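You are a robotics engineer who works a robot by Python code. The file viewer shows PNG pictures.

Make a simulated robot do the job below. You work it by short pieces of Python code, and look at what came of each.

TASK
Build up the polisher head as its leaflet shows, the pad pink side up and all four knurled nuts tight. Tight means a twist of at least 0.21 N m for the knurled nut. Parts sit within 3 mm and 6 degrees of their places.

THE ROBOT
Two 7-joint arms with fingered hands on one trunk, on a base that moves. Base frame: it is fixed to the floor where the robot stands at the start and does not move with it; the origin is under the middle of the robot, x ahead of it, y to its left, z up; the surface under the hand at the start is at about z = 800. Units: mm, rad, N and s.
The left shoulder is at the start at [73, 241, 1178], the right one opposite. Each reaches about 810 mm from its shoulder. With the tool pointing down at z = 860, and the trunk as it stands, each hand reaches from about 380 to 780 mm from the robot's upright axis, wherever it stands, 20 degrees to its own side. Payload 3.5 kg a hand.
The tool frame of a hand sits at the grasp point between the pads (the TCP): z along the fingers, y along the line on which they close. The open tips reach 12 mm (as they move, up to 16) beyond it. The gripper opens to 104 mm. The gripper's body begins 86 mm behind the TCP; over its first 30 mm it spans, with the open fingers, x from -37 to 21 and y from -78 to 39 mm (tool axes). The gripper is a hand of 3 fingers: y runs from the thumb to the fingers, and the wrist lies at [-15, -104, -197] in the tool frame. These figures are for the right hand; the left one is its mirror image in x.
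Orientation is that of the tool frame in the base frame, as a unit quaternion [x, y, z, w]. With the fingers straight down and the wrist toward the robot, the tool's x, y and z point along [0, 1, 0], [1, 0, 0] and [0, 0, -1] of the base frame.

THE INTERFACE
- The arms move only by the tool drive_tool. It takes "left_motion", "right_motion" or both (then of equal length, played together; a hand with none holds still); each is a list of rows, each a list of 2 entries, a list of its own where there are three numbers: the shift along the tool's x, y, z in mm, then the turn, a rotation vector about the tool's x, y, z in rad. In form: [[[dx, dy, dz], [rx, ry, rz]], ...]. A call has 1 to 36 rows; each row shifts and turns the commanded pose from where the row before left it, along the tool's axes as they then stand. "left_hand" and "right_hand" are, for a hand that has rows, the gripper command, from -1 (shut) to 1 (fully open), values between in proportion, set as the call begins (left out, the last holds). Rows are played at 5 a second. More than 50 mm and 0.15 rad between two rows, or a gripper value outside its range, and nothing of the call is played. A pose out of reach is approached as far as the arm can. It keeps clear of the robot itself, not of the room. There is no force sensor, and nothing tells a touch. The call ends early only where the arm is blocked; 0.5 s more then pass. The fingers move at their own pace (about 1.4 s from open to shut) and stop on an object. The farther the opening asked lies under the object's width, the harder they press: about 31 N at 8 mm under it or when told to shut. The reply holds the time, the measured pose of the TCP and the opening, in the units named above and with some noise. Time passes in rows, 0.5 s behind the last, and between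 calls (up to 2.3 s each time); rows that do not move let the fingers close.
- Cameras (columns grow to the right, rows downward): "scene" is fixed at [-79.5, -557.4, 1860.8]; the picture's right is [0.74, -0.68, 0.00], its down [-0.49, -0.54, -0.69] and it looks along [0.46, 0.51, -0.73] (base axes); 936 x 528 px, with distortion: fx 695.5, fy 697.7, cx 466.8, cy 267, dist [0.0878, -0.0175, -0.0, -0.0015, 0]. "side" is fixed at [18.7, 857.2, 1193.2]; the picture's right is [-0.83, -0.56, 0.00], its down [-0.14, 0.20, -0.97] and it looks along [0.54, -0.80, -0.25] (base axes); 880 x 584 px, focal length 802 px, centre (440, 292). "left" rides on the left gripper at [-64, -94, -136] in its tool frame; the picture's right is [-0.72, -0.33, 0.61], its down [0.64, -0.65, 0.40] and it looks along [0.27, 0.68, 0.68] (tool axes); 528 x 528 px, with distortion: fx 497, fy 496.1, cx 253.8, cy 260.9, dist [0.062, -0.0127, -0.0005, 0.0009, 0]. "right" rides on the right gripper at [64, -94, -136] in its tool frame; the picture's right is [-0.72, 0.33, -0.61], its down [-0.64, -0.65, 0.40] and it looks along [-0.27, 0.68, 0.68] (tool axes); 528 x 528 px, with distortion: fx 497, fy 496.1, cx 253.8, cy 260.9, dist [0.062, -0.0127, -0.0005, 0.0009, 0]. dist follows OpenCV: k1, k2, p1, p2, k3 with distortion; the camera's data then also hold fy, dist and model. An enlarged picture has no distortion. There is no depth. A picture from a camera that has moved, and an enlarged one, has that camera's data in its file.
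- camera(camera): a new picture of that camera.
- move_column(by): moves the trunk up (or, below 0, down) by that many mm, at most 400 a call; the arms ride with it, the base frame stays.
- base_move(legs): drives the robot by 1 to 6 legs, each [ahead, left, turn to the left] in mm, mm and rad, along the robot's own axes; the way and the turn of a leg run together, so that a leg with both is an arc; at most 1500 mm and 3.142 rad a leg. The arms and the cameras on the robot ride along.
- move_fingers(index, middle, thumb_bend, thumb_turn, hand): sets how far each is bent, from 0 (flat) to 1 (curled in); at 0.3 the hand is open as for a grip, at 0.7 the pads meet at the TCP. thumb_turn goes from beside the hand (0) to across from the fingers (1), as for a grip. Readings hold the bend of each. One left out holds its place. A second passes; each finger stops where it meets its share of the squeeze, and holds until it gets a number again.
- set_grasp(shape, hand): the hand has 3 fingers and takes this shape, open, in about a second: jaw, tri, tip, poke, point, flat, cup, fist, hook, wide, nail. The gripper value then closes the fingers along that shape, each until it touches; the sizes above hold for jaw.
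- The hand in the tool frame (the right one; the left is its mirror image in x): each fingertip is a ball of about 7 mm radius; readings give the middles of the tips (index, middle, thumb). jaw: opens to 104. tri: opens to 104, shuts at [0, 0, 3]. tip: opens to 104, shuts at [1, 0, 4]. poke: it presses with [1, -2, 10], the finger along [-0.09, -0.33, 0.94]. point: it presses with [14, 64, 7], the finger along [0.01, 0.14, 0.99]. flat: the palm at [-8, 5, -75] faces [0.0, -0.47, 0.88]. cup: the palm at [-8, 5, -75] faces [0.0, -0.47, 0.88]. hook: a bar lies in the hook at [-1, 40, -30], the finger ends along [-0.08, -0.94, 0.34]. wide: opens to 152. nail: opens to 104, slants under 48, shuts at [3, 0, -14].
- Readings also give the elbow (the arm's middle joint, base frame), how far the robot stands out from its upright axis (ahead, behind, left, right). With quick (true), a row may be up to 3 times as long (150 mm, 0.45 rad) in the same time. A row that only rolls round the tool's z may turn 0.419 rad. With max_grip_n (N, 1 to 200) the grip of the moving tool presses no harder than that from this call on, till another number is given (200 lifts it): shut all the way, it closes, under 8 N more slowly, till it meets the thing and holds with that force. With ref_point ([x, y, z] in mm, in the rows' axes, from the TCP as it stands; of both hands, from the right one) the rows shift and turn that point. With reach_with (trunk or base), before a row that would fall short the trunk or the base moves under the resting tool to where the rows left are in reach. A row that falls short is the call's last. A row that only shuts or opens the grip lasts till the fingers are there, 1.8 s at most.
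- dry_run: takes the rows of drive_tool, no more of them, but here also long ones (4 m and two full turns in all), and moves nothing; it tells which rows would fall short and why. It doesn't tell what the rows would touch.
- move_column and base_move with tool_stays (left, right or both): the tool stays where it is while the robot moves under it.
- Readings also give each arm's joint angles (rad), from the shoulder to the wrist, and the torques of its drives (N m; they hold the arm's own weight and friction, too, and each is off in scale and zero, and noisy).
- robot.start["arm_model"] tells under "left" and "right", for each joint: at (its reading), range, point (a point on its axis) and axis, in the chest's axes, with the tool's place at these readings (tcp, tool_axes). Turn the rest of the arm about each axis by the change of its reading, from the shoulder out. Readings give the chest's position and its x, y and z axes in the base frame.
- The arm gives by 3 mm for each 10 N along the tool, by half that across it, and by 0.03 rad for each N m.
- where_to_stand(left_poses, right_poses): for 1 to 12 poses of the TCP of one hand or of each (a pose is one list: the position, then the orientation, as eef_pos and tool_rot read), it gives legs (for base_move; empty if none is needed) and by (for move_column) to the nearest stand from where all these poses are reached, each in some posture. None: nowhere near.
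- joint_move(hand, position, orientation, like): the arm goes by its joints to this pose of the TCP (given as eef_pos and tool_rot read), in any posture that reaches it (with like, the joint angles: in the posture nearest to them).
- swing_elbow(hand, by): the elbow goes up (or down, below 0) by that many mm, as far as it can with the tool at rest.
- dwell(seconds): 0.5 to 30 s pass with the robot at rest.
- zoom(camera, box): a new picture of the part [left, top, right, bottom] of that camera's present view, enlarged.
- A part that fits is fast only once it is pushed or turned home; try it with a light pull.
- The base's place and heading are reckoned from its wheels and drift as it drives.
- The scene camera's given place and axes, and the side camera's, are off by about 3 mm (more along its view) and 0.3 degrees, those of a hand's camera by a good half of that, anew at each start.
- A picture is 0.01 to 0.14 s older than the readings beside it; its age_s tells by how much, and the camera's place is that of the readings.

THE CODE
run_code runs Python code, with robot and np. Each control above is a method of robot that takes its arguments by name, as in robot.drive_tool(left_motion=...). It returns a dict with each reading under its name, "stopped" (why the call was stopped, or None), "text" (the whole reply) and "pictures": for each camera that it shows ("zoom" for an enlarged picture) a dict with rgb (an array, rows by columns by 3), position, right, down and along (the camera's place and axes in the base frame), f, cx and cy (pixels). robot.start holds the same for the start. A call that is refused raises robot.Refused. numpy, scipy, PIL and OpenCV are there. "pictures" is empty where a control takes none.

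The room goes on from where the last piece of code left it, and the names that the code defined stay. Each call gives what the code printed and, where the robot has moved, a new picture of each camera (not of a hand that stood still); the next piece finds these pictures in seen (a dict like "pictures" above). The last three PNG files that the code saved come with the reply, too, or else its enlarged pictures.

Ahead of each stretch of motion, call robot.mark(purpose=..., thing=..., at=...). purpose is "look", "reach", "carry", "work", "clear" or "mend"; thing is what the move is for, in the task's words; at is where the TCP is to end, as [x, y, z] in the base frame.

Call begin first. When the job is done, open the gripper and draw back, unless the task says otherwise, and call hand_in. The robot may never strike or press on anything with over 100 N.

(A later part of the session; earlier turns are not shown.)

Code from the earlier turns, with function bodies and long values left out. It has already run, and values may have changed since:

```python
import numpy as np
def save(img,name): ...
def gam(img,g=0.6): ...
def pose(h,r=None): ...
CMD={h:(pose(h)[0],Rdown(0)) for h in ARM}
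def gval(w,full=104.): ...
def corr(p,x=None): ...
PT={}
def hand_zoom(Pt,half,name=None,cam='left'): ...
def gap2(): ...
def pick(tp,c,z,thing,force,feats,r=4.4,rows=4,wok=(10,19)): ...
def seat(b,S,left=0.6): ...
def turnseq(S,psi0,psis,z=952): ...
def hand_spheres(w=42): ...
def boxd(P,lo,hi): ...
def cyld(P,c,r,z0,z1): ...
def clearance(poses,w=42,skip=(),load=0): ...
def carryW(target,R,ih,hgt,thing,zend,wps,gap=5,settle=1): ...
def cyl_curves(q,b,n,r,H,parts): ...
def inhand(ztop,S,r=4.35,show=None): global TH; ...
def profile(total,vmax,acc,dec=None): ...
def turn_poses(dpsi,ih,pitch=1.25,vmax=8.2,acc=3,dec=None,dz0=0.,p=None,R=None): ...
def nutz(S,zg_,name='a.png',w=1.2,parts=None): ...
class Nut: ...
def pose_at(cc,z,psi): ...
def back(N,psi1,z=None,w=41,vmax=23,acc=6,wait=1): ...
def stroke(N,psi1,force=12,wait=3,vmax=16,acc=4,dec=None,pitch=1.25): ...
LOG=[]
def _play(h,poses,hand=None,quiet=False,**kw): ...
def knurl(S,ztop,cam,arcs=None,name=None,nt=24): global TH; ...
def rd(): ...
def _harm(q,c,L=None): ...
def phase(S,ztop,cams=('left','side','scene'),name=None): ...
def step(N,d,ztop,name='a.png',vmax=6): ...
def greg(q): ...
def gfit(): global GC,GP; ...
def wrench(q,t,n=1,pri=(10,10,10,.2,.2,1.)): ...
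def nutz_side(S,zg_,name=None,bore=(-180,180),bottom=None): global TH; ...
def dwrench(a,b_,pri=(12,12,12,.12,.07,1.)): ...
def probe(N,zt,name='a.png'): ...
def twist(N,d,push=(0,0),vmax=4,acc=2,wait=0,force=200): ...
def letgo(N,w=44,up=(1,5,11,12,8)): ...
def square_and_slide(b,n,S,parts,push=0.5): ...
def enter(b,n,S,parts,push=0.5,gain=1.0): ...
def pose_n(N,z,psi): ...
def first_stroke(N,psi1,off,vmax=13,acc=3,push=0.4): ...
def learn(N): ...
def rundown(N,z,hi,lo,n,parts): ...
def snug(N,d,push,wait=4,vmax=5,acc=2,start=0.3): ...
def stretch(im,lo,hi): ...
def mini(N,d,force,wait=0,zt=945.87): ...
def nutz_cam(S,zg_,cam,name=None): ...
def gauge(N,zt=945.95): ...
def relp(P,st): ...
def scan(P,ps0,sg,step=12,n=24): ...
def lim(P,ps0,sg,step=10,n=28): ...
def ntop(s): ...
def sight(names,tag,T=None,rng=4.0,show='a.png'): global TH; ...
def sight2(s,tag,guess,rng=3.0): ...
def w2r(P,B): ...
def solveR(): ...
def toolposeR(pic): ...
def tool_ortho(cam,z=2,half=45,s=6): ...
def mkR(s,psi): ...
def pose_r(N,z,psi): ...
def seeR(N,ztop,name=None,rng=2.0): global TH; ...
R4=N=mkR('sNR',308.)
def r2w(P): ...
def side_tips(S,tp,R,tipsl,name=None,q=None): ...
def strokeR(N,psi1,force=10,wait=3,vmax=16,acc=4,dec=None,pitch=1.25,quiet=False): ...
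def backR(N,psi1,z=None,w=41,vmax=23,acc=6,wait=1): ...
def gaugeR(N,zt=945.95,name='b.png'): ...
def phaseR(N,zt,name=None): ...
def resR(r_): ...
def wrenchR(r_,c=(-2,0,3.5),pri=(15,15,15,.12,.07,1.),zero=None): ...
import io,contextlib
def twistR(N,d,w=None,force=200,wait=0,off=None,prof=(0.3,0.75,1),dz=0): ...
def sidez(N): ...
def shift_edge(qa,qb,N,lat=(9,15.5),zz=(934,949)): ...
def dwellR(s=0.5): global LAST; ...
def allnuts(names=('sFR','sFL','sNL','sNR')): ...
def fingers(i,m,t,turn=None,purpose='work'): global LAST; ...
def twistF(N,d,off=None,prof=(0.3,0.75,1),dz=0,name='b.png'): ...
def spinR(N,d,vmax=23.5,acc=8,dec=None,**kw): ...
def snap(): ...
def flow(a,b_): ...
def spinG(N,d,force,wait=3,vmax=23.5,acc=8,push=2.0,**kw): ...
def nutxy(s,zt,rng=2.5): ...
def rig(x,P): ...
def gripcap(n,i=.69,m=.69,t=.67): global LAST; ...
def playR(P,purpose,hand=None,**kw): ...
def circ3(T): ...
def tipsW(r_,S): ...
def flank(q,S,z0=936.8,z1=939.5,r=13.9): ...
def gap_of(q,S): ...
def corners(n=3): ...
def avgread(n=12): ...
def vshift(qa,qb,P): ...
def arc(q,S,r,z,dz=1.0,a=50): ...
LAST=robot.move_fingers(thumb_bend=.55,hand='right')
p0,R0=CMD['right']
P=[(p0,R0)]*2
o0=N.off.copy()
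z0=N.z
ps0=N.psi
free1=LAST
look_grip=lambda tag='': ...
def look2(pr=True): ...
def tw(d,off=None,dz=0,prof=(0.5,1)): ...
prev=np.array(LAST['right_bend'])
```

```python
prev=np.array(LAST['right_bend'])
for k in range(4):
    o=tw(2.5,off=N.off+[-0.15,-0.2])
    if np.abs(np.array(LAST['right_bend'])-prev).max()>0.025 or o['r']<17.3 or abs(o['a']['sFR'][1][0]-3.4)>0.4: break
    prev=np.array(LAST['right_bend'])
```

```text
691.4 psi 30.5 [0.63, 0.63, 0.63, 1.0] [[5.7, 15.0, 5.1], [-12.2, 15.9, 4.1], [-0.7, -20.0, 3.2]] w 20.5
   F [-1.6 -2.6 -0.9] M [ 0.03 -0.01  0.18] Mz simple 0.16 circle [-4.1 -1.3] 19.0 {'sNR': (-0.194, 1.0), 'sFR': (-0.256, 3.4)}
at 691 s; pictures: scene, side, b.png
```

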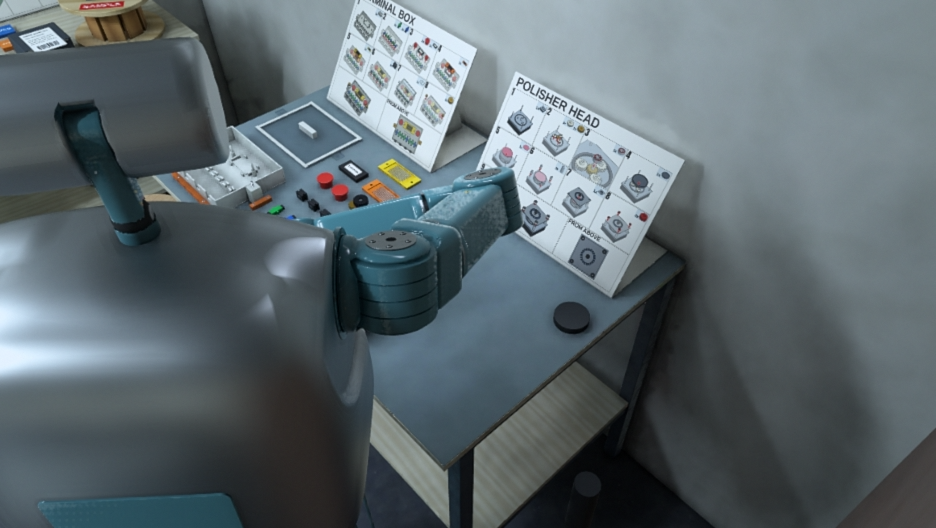

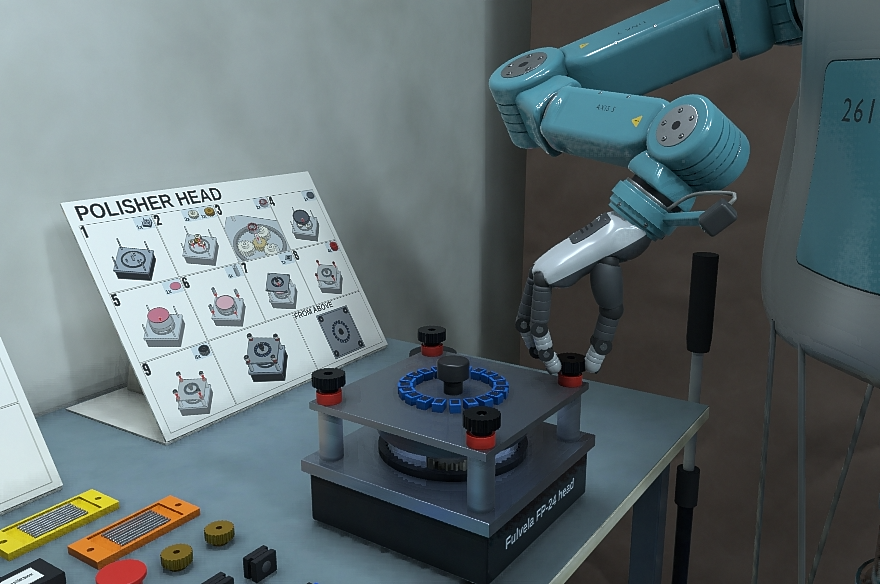

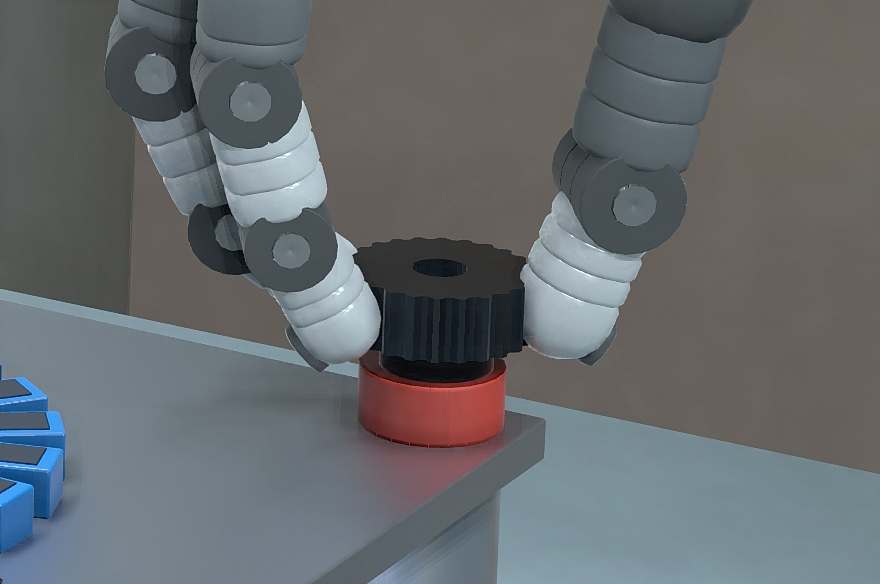

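```python
fingers(.66,.658,.624); o=look2(); seeR(N,946.0,rng=3);
```

```text
692.7 [0.63, 0.62, 0.62, 1.0] [[7.4, 15.5, 4.4], [-11.2, 18.1, 3.6], [0.0, -19.8, 2.8]] w 21.4 err [ 2.7  0.7 -2.7]
   F [-1.8 -1.9 -2.4] M [-0.02 -0.01  0.15] Mz simple 0.14 circle [-4.3 -0.5] 19.8 {'sNR': (-0.206, 0.9), 'sFR': (-0.261, 3.4)}
nut seen at [-0.24 -0.85] res 0.07 in hand [-3.55 -0.2  -1.78] tcp err [ 0.11 -0.78 -3.46]
at 693 s; pictures: scene, side, b.png
```

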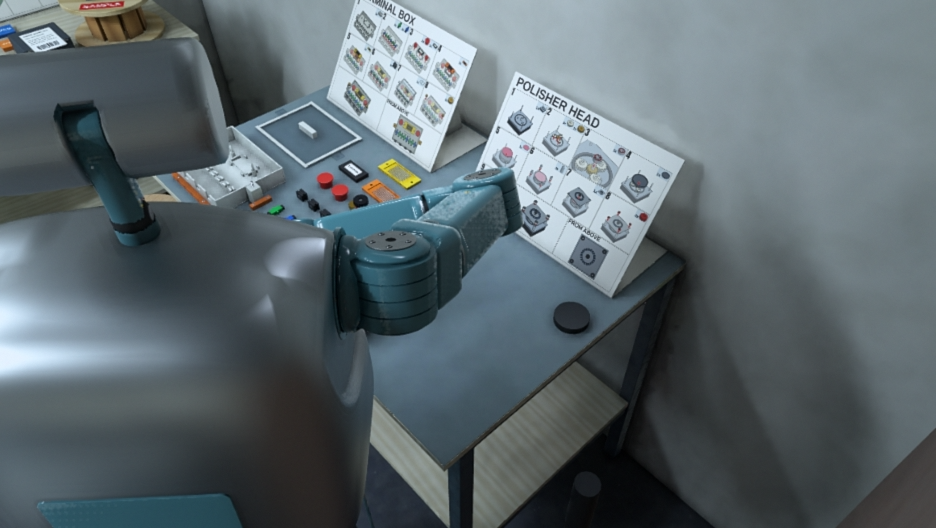

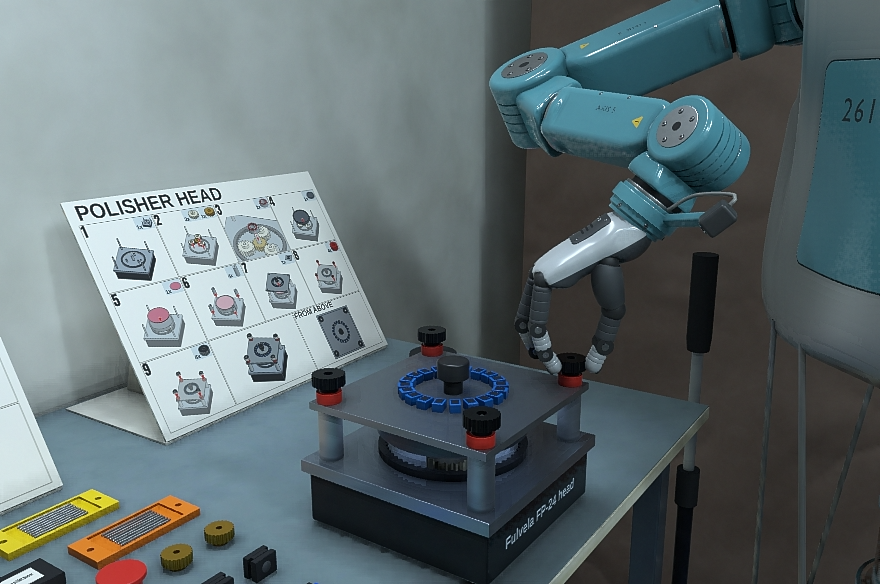

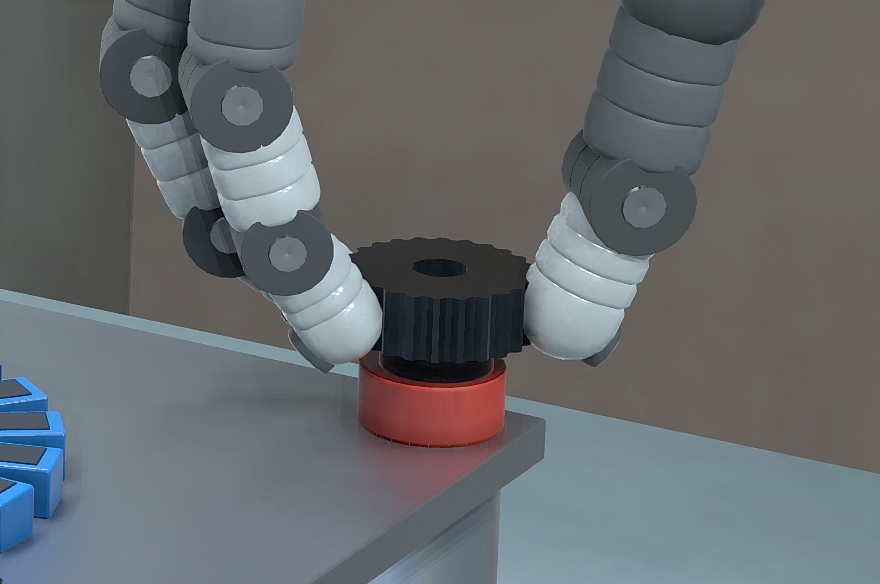

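```python
print(N.off); qa=hand_zoom(np.r_[N.S[:2],942],24,None,'side'); o=tw(0,off=N.off+[0,4.5]); seeR(N,946.0,rng=3); print((pose('right')[0]-CMD['right'][0]).round(1))
```

```text
[-2.25 -1.  ]
693.7 psi 30.5 [0.64, 0.63, 0.63, 1.0] [[5.4, 12.7, 5.2], [-10.0, 15.1, 5.5], [0.1, -22.5, 4.8]] w 21.2
   F [ -5.3 -15.3  -1.9] M [0.07 0.01 0.12] Mz simple 0.01 circle [-5.  -3.7] 19.5 {'sNR': (-0.204, 0.7), 'sFR': (-0.258, 3.4)}
nut seen at [ 0.55 -0.52] res 0.08 in hand [-4.44 -1.38  0.54] tcp err [ 5.34  3.2  -1.13]
[ 7.2  2.6 -1.2]
at 694 s; pictures: scene, side, b.png
```

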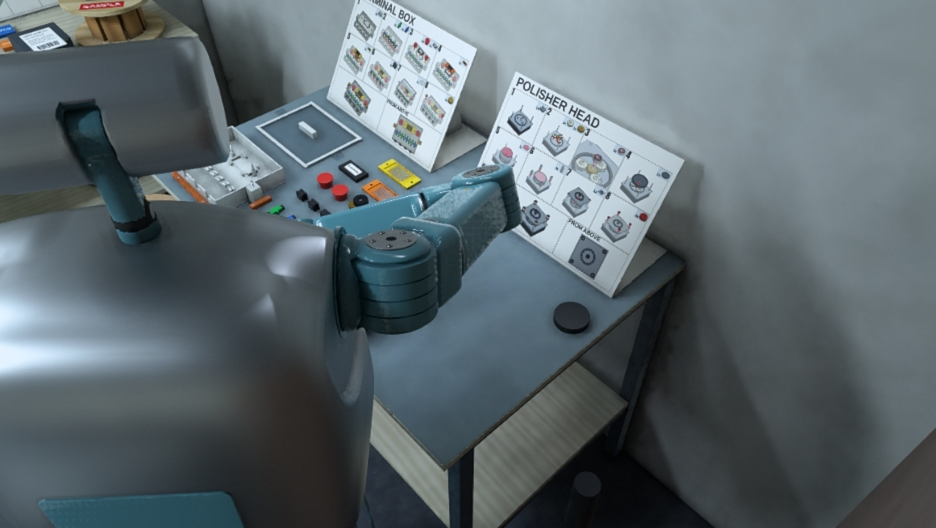

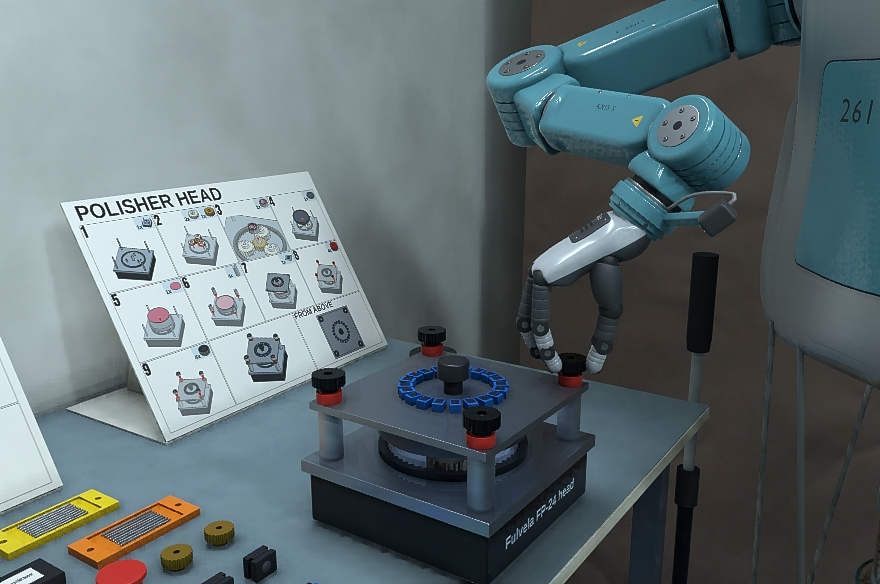

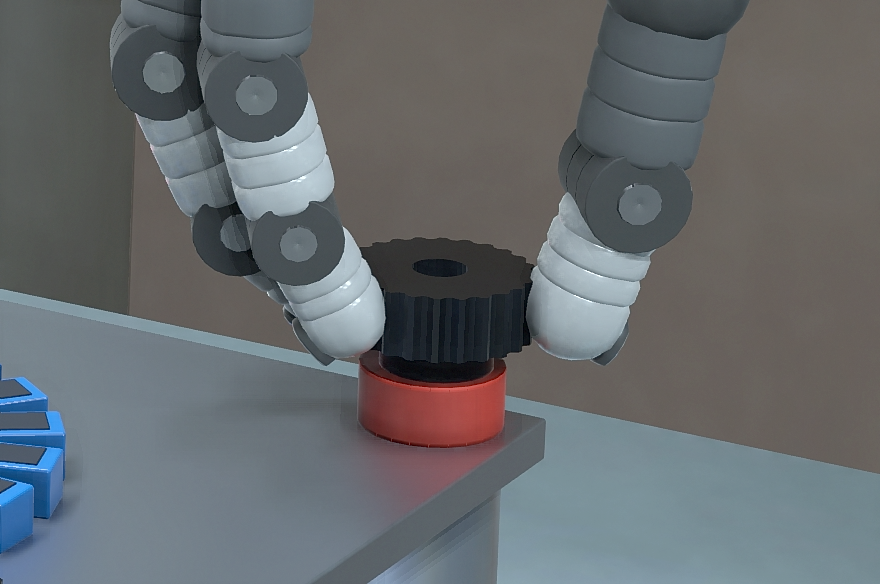

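```python
for s in ('sFR','sNL'): nutz_cam(PT[s],930.1,'side')
o=tw(3,off=N.off+[0.5,-4.0]); print((pose('right')[0]-CMD['right'][0]).round(1))
```

```text
side gap -0.264 lat [0.06 0.04] res 0.07
side gap -0.123 lat [0.08 0.05] res 0.06
694.6 psi 27.5 [0.65, 0.63, 0.61, 1.0] [[6.6, 12.6, 4.2], [-10.0, 15.1, 5.5], [-0.3, -22.3, 3.9]] w 20.3
   F [-5.  -9.2 -2.3] M [ 0.04 -0.01  0.17] Mz simple 0.10 circle [-4.3 -3.4] 19.3 {'sNR': (-0.204, 0.5), 'sFR': (-0.26, 3.4)}
[ 2.7  1.7 -1.1]
at 695 s; pictures: scene, side, b.png
```

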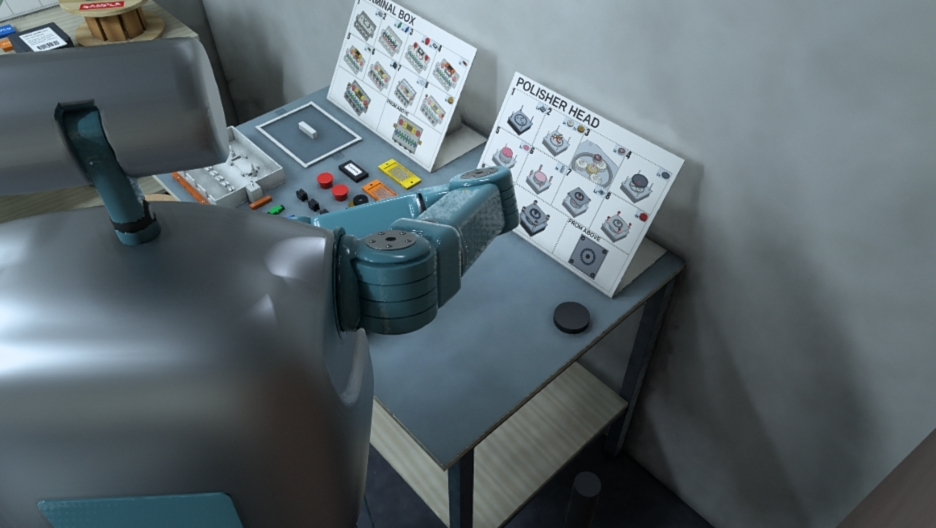

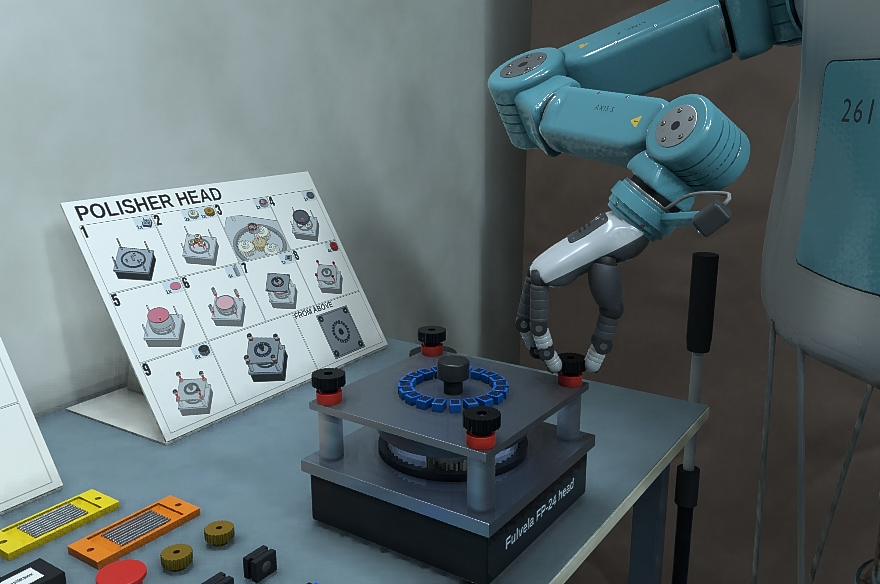

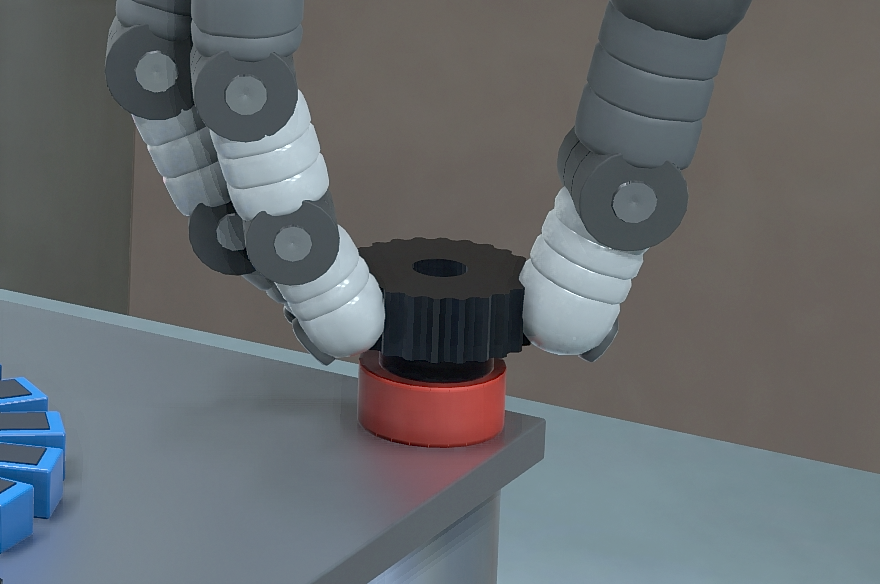

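```python
prev=np.array(LAST['right_fingertips'])
for k in range(4):
    o=tw(3,off=N.off+[-0.5,-0.4])
    cur=np.array(LAST['right_fingertips'])
    if np.abs(cur-prev).max()>2.0 or o['r']<17.3 or abs(o['a']['sFR'][1][0]-3.4)>0.4 or np.hypot(*o['w'][:2])>13.5: break
    prev=cur
```

```text
695.6 psi 24.5 [0.63, 0.63, 0.63, 1.0] [[6.3, 12.9, 5.4], [-10.0, 15.1, 5.5], [-0.3, -22.3, 3.9]] w 21.2
   F [-2.6 -6.5  2. ] M [ 0.03 -0.    0.18] Mz simple 0.10 circle [-4.2 -3.4] 19.3 {'sNR': (-0.207, 0.6), 'sFR': (-0.261, 3.4)}
696.3 psi 21.5 [0.65, 0.63, 0.64, 1.0] [[5.8, 13.3, 3.2], [-10.0, 15.1, 5.5], [-0.3, -22.3, 3.9]] w 20.9
   F [-2.9 -5.2  1.2] M [ 0.05 -0.02  0.21] Mz simple 0.12 circle [-4.1 -3.3] 19.3 {'sNR': (-0.207, 14.9), 'sFR': (-0.262, 3.4)}
at 696 s; pictures: scene, right, side, b.png
```

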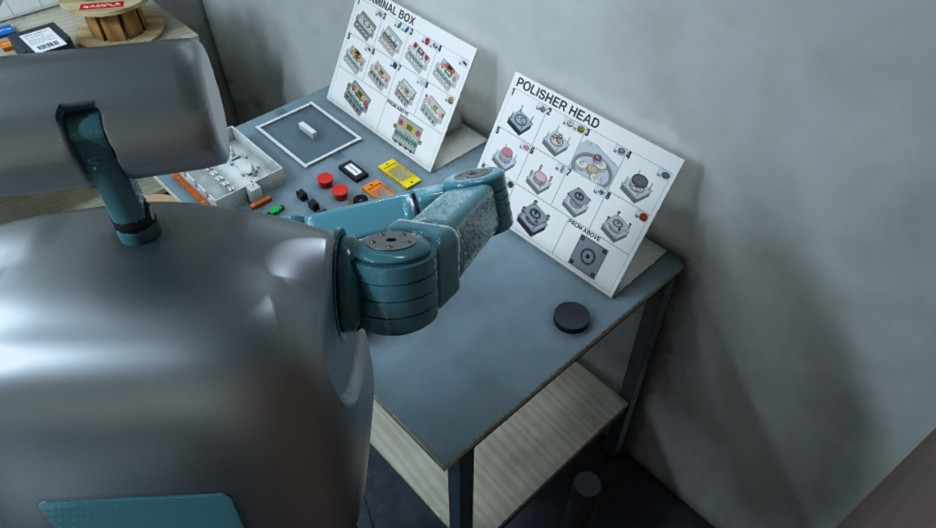

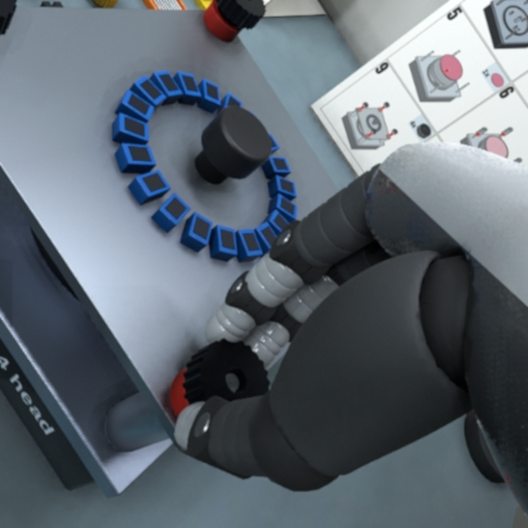

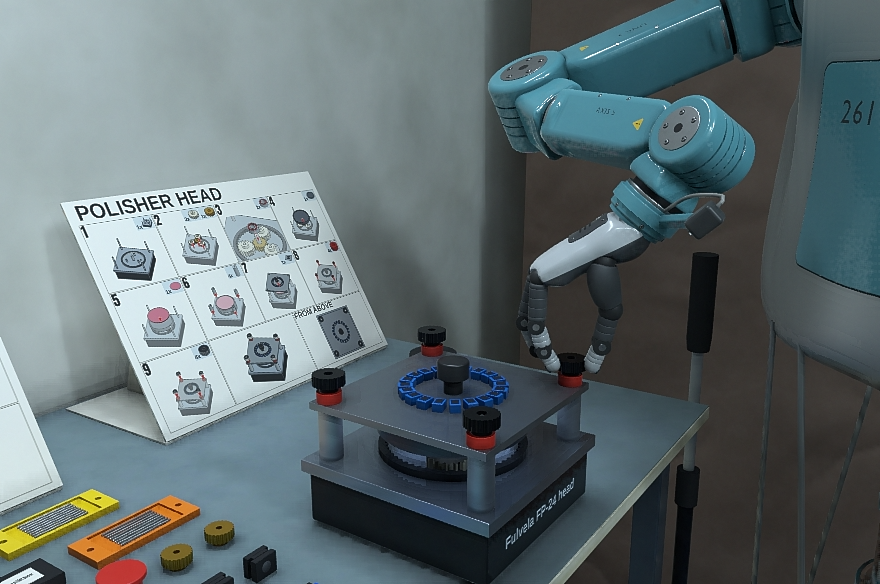

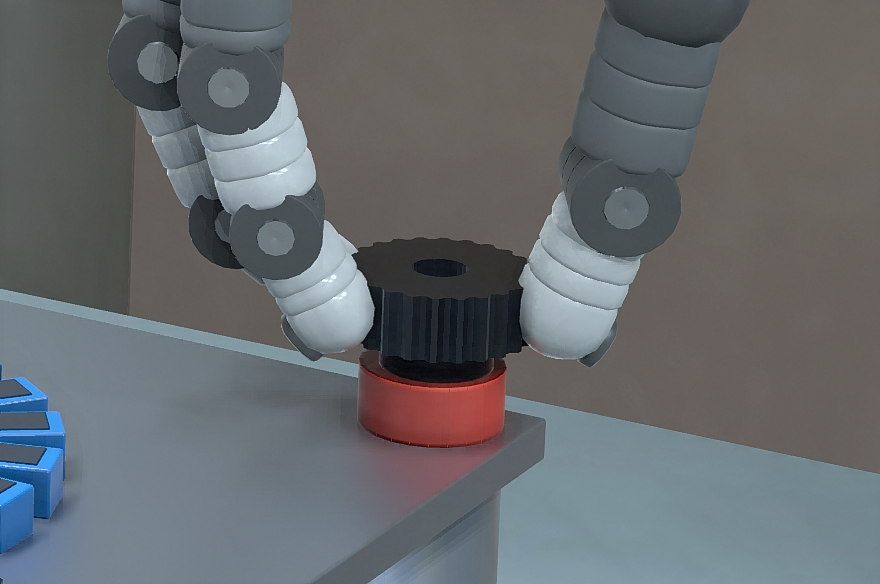

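```python
def sq(force,n=3,off=None):
    o0=N.off.copy(); o1=o0 if off is None else np.array(off,float); P=[]
    for t in np.arange(1,n+1)/n: N.off=o0+(o1-o0)*t; P.append(pose_r(N,N.z,N.psi))
    playR(P,'work',hand=-1,max_grip_n=force,quiet=True)
    print(LAST['clock'],'psi',N.psi,LAST['right_shape'],LAST['right_bend'],LAST['right_fingertips'],'w',LAST['right_gripper_width']); return look2()
print(N.off); o=sq(18,off=(-2.3,-0.8))
```

```text
[-2.75 -1.3 ]
697.5 psi 21.5 jaw [0.66, 0.62, 0.62, 1.0] [[6.0, 11.4, 3.6], [-11.2, 16.5, 5.1], [-2.2, -20.0, 4.0]] w 14.9
   F [-3.3 -6.  -2.7] M [ 0.07 -0.02  0.27] Mz simple 0.19 circle [-7.3 -1.9] 18.8 {'sNR': (-0.204, 14.8), 'sFR': (-0.262, 3.4)}
at 697 s; pictures: scene, right, side, b.png
```

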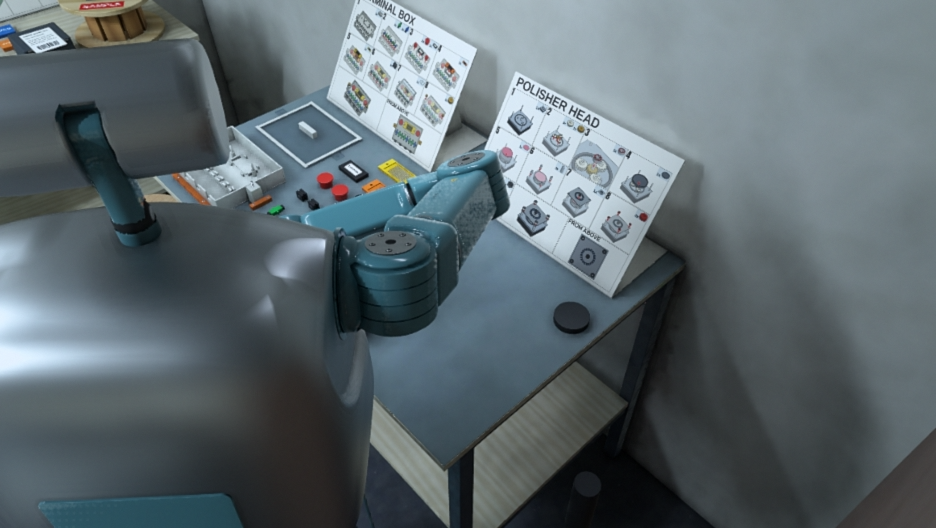

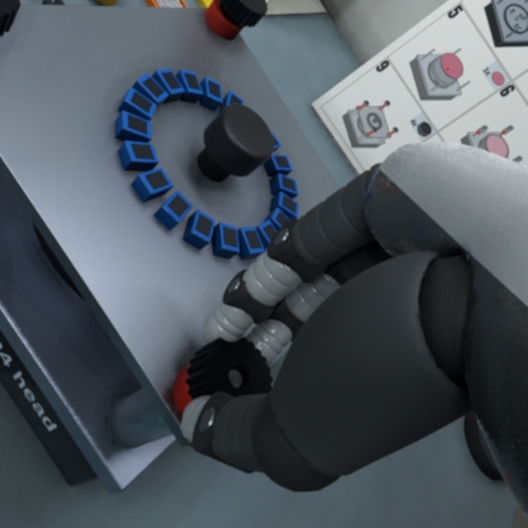

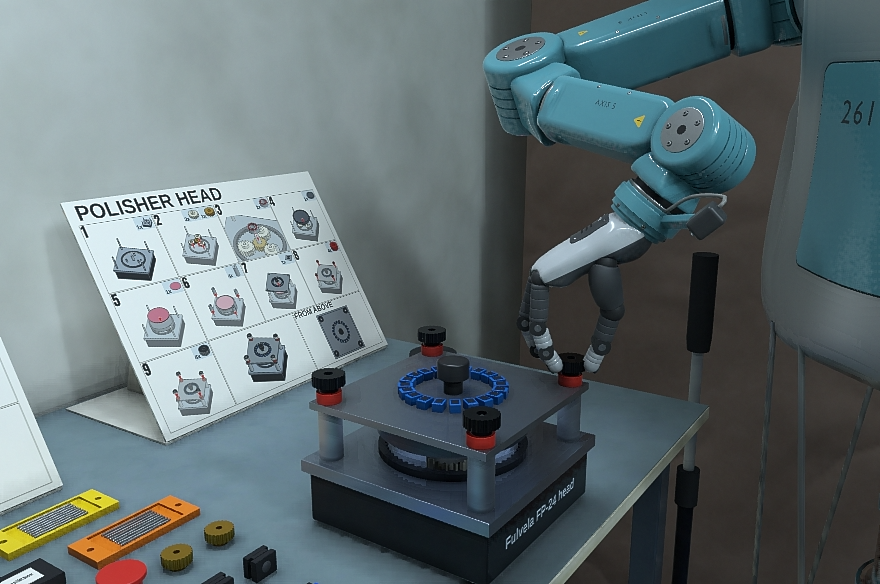

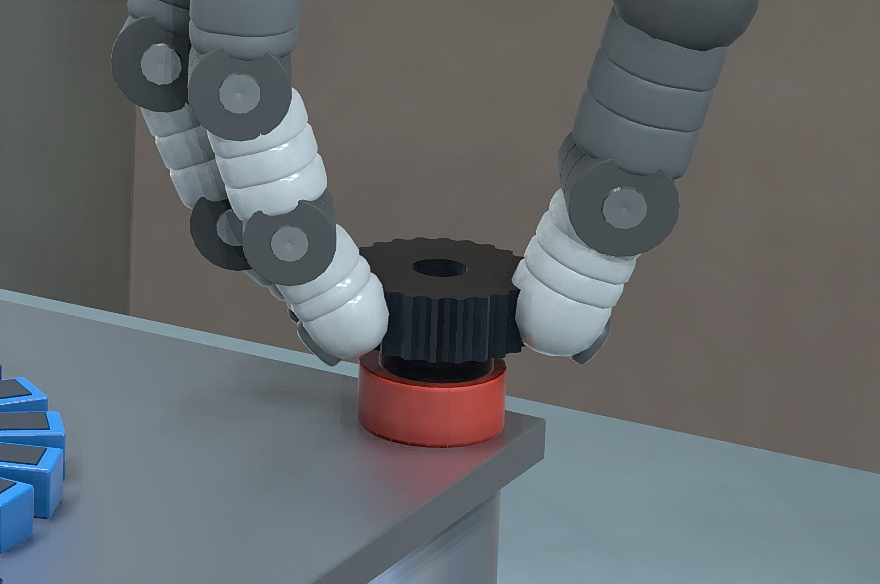

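```python
prev=np.array(LAST['right_fingertips'])
for k in range(3):
    o=tw(3,off=N.off+[-0.5,-0.5])
    cur=np.array(LAST['right_fingertips'])
    if np.abs(cur-prev).max()>2.4 or o['r']<17.0 or abs(o['a']['sFR'][1][0]-3.4)>0.4 or np.hypot(*o['w'][:2])>13.5: break
    prev=cur
```

```text
698.3 psi 18.5 [0.66, 0.62, 0.62, 1.0] [[6.0, 11.4, 3.6], [-11.5, 17.1, 4.9], [-2.2, -20.0, 4.0]] w 14.6
   F [-4.4 -2.6 -0.5] M [ 0.04 -0.03  0.19] Mz simple 0.13 circle [-8.  -1.7] 19.2 {'sNR': (-0.205, 14.7), 'sFR': (-0.26, 3.3)}
699.3 psi 15.5 [0.69, 0.65, 0.64, 1.0] [[6.3, 9.4, 3.4], [-10.4, 13.4, 3.7], [-3.8, -15.7, 1.7]] w 11.9
   F [-3.9  0.1  2.9] M [ 0.05 -0.04  0.17] Mz simple 0.11 circle [-4.9 -0.7] 15.1 {'sNR': (-0.208, 13.4), 'sFR': (-0.262, 3.5)}
at 699 s; pictures: scene, right, side, b.png
```

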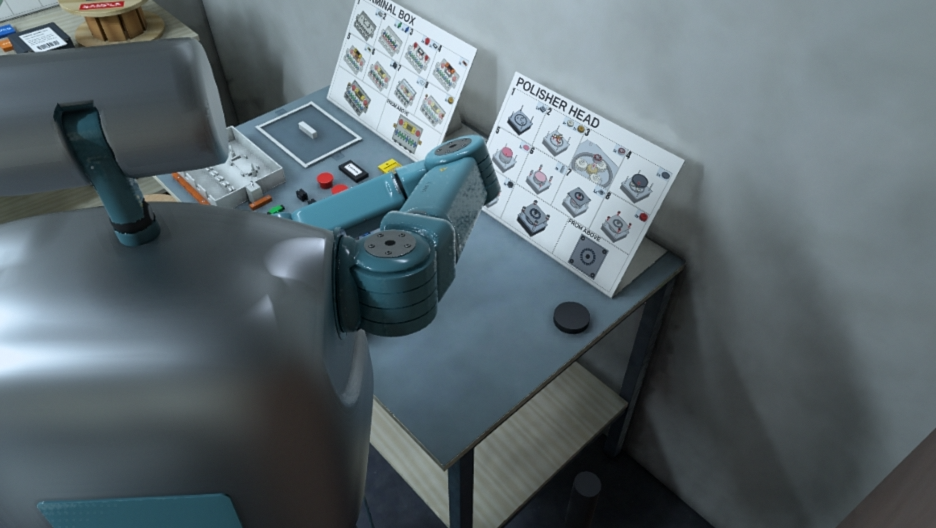

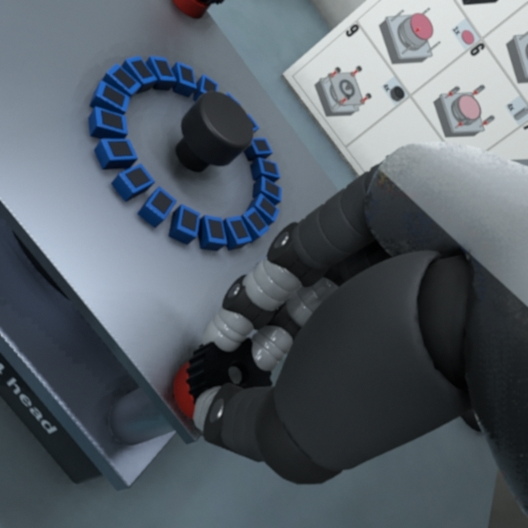

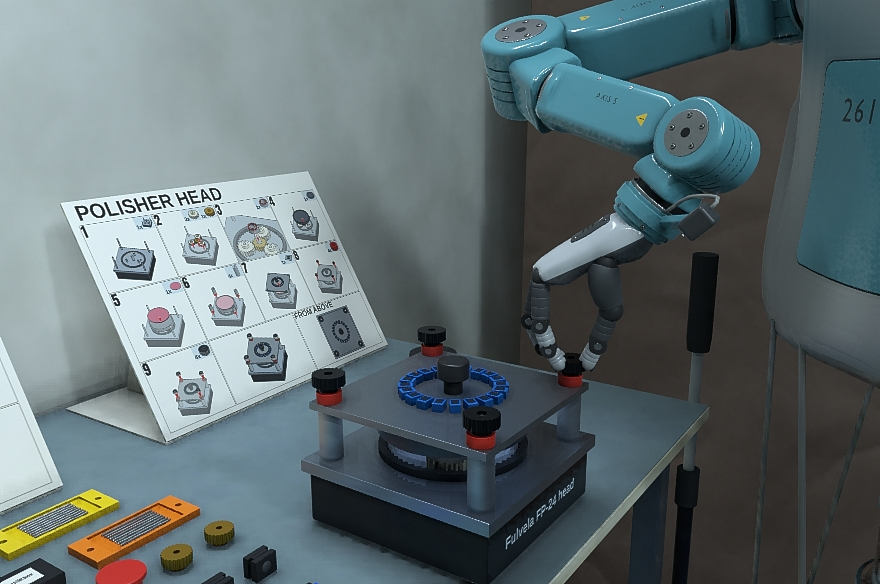

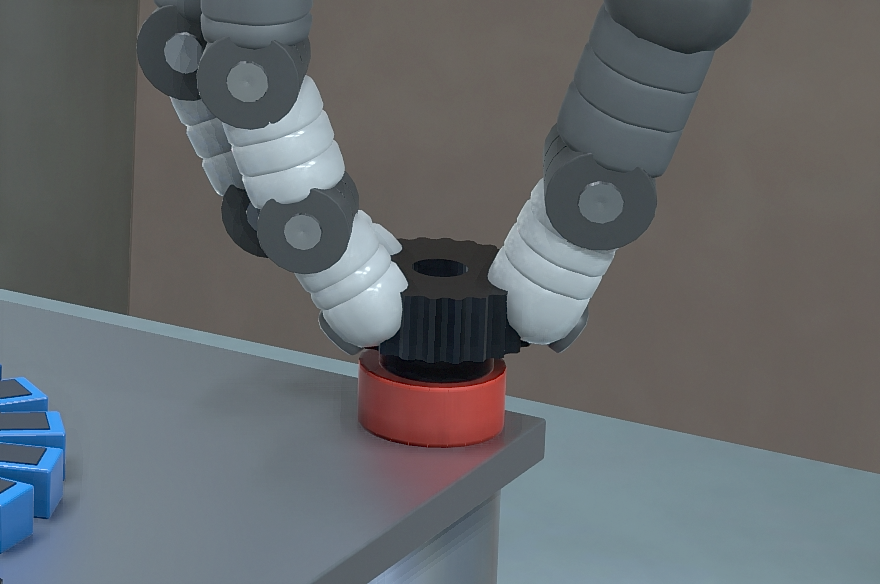

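```python
loadedR=LOG[-8:]
P=[CMD['right']]*2; playR(P,'work',hand=gval(40),max_grip_n=200,quiet=True); f1=LAST; print(LAST['clock'],LAST['right_bend'],LAST['right_fingertips'],(pose('right')[0]-CMD['right'][0]).round(1))
dwellR(.5); f2=LAST; allnuts()
z_=(resR(f1)+resR(f2))/2; print((resR(f1)-resR(free1)).round(2),(resR(f2)-resR(free1)).round(2))
for r_ in LOG[-17:-2]: print(r_['clock'],end=' '); wrenchR(r_,c=(-4,-1.5,3),zero=z_)
```

```text
701.5 [0.54, 0.55, 0.54, 1.0] [[5.8, 26.8, 4.4], [-12.2, 27.4, 3.2], [-0.8, -27.6, 3.5]] [ 1.7 -0.4 -3.5]
702.0 {'sFR': (np.float64(-0.176), (3.5, 0.176)), 'sFL': (np.float64(-0.188), (3.0, 0.174)), 'sNL': (np.float64(-0.067), (10.4, 0.184)), 'sNR': (np.float64(-0.081), (13.7, 0.155))}
[-0.95 -0.4   0.26 -1.    0.09 -0.03  0.04] [-0.59 -0.08  0.35 -0.44  0.11 -0.1  -0.01]
686.3    on the nut: F [-0.  -0.6 -1.3] M [-0.03  0.02 -0.04] +- 0.06 res [-0.55 -0.43  0.54 -0.36  0.04 -0.03 -0.01]
687.5    on the nut: F [ 0.5 -0.6 -0.3] M [-0.04  0.01  0.04] +- 0.06 res [-0.06 -0.04  0.33 -0.26  0.05  0.   -0.  ]
688.6    on the nut: F [-1.1 -2.5 -5.6] M [-0.07  0.    0.08] +- 0.06 res [ 0.37  0.17  0.25 -0.33  0.08  0.03 -0.  ]
689.3    on the nut: F [-1.5 -3.6 -5.8] M [ 0.05 -0.    0.11] +- 0.06 res [-0.2  -0.26 -0.24  0.19 -0.06 -0.02  0.  ]
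689.9    on the nut: F [-1.3 -1.7 -4.8] M [ 0.03 -0.01  0.12] +- 0.06 res [ 0.37 -0.1  -0.44  0.2  -0.03  0.    0.  ]
690.6    on the nut: F [-2.1 -5.  -5.7] M [0.05 0.   0.18] +- 0.06 res [-0.29 -0.29 -0.14  0.12 -0.06 -0.03  0.  ]
691.4    on the nut: F [-1.6 -3.  -1.9] M [0.   0.01 0.13] +- 0.06 res [-0.27 -0.32  0.16 -0.18  0.   -0.02 -0.  ]
692.7    on the nut: F [-1.7 -2.3 -3.4] M [-0.04  0.01  0.1 ] +- 0.06 res [-0.02  0.17  0.29 -0.21  0.04  0.01 -0.  ]
693.7    on the nut: F [ -5.2 -15.6  -2.9] M [0.06 0.02 0.07] +- 0.06 res [-1.66 -0.97  0.69 -0.48 -0.18 -0.1  -0.01]
694.6    on the nut: F [-5.  -9.6 -3.3] M [0.03 0.01 0.12] +- 0.06 res [-1.23 -0.39  0.57 -0.23 -0.08 -0.05 -0.01]
695.6    on the nut: F [-2.6 -6.9  1. ] M [0.02 0.02 0.13] +- 0.06 res [-1.23 -0.47  0.69 -0.36 -0.04 -0.06 -0.01]
696.3    on the nut: F [-2.8 -5.6  0.3] M [ 0.03 -0.    0.16] +- 0.06 res [-0.84 -0.04  0.23  0.1  -0.08 -0.03 -0.  ]
697.5    on the nut: F [-3.2 -6.3 -3.5] M [0.06 0.01 0.22] +- 0.06 res [-1.02 -0.52  0.23 -0.07 -0.09 -0.06 -0.  ]
698.3    on the nut: F [-4.3 -2.9 -1.3] M [ 0.04 -0.01  0.14] +- 0.06 res [-0.97  0.2   0.27  0.22 -0.09 -0.04 -0.  ]
699.3    on the nut: F [-3.8 -0.1  2.3] M [ 0.05 -0.02  0.12] +- 0.06 res [-0.7   0.22 -0.04  0.53 -0.11 -0.03  0.  ]
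at 702 s; pictures: scene, right, side, 3281_zoom.png, 3283_zoom.png, 3285_zoom.png
```

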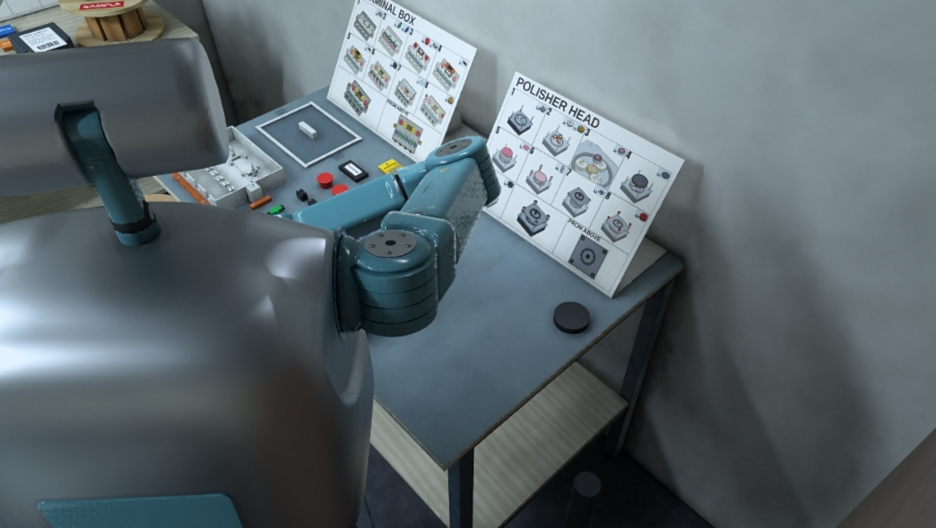

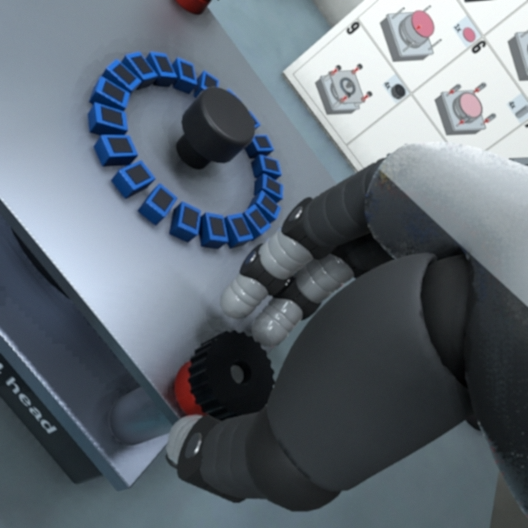

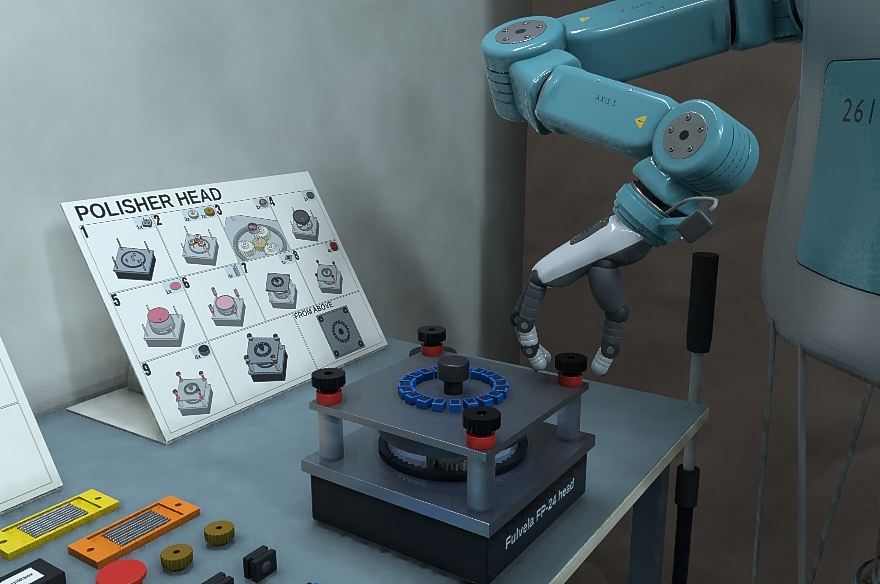

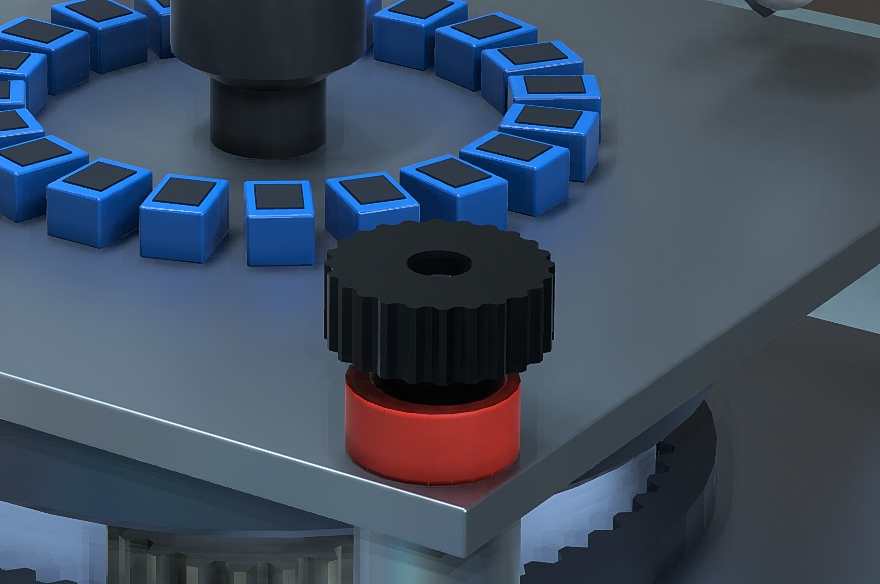

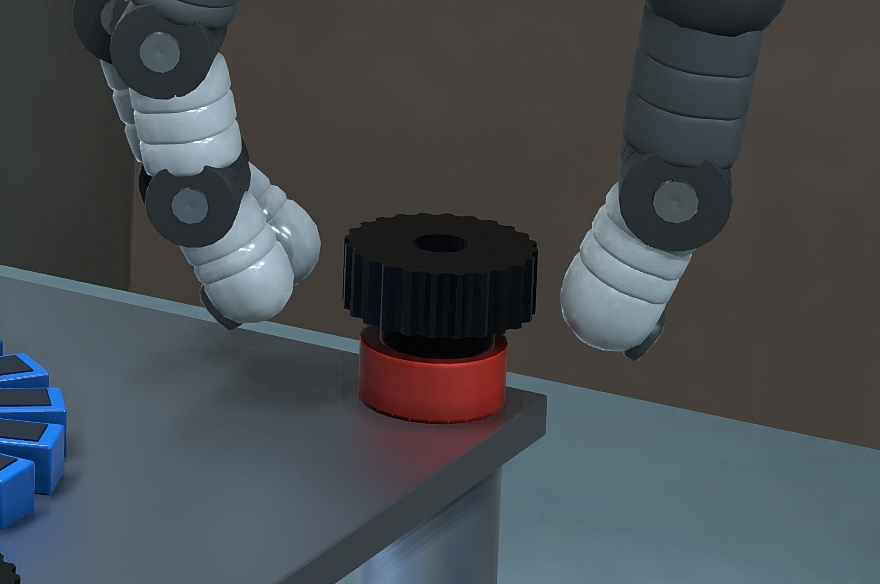

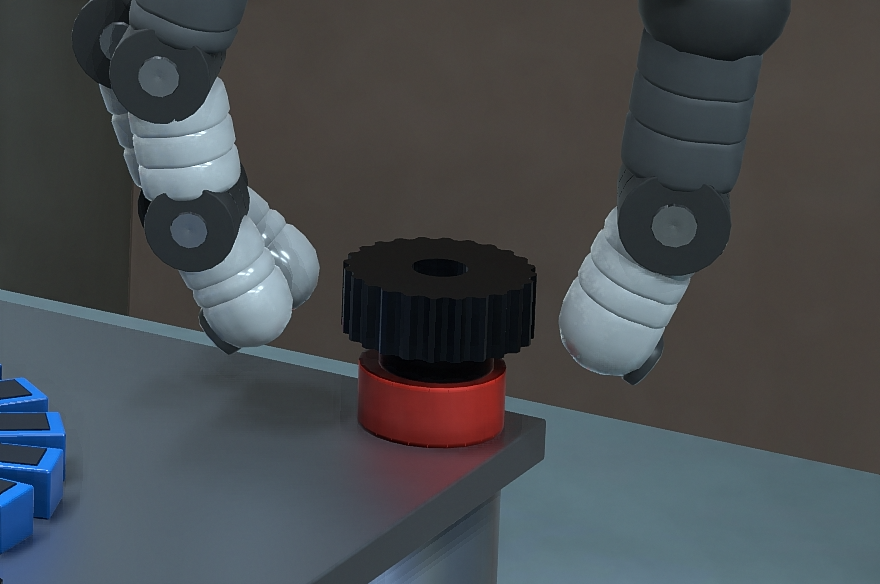

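```python
N.off=np.array([-1.3,-0.8]); ps0=N.psi
P=[pose_r(N,N.z,ps0+x) for x in profile(56-ps0,14,5)]+[pose_r(N,N.z,55)]
playR(P,'work',quiet=True); N.psi=55; free1=LAST
print(LAST['clock'],(pose('right')[0]-CMD['right'][0]).round(1)); seeR(N,946.1,rng=3)
o=sq(10,n=4)
```

```text
703.5 [ 1.9  0.2 -1.8]
nut seen at [-0.98 -0.68] res 0.08 in hand [-3.04 -0.62 -1.54] tcp err [-0.82 -0.51 -3.06]
705.5 psi 55 jaw [0.64, 0.63, 0.59, 1.0] [[5.9, 15.6, 3.5], [-11.3, 16.3, 4.3], [-0.3, -21.1, 3.3]] w 22.0
   F [-1.  -1.5 -0.2] M [ 0.06  0.01 -0.  ] Mz simple -0.00 circle [-3.4 -1.7] 19.6 {'sNR': (-0.206, 13.2), 'sFR': (-0.26, 3.5)}
at 705 s; pictures: scene, right, side, b.png
```

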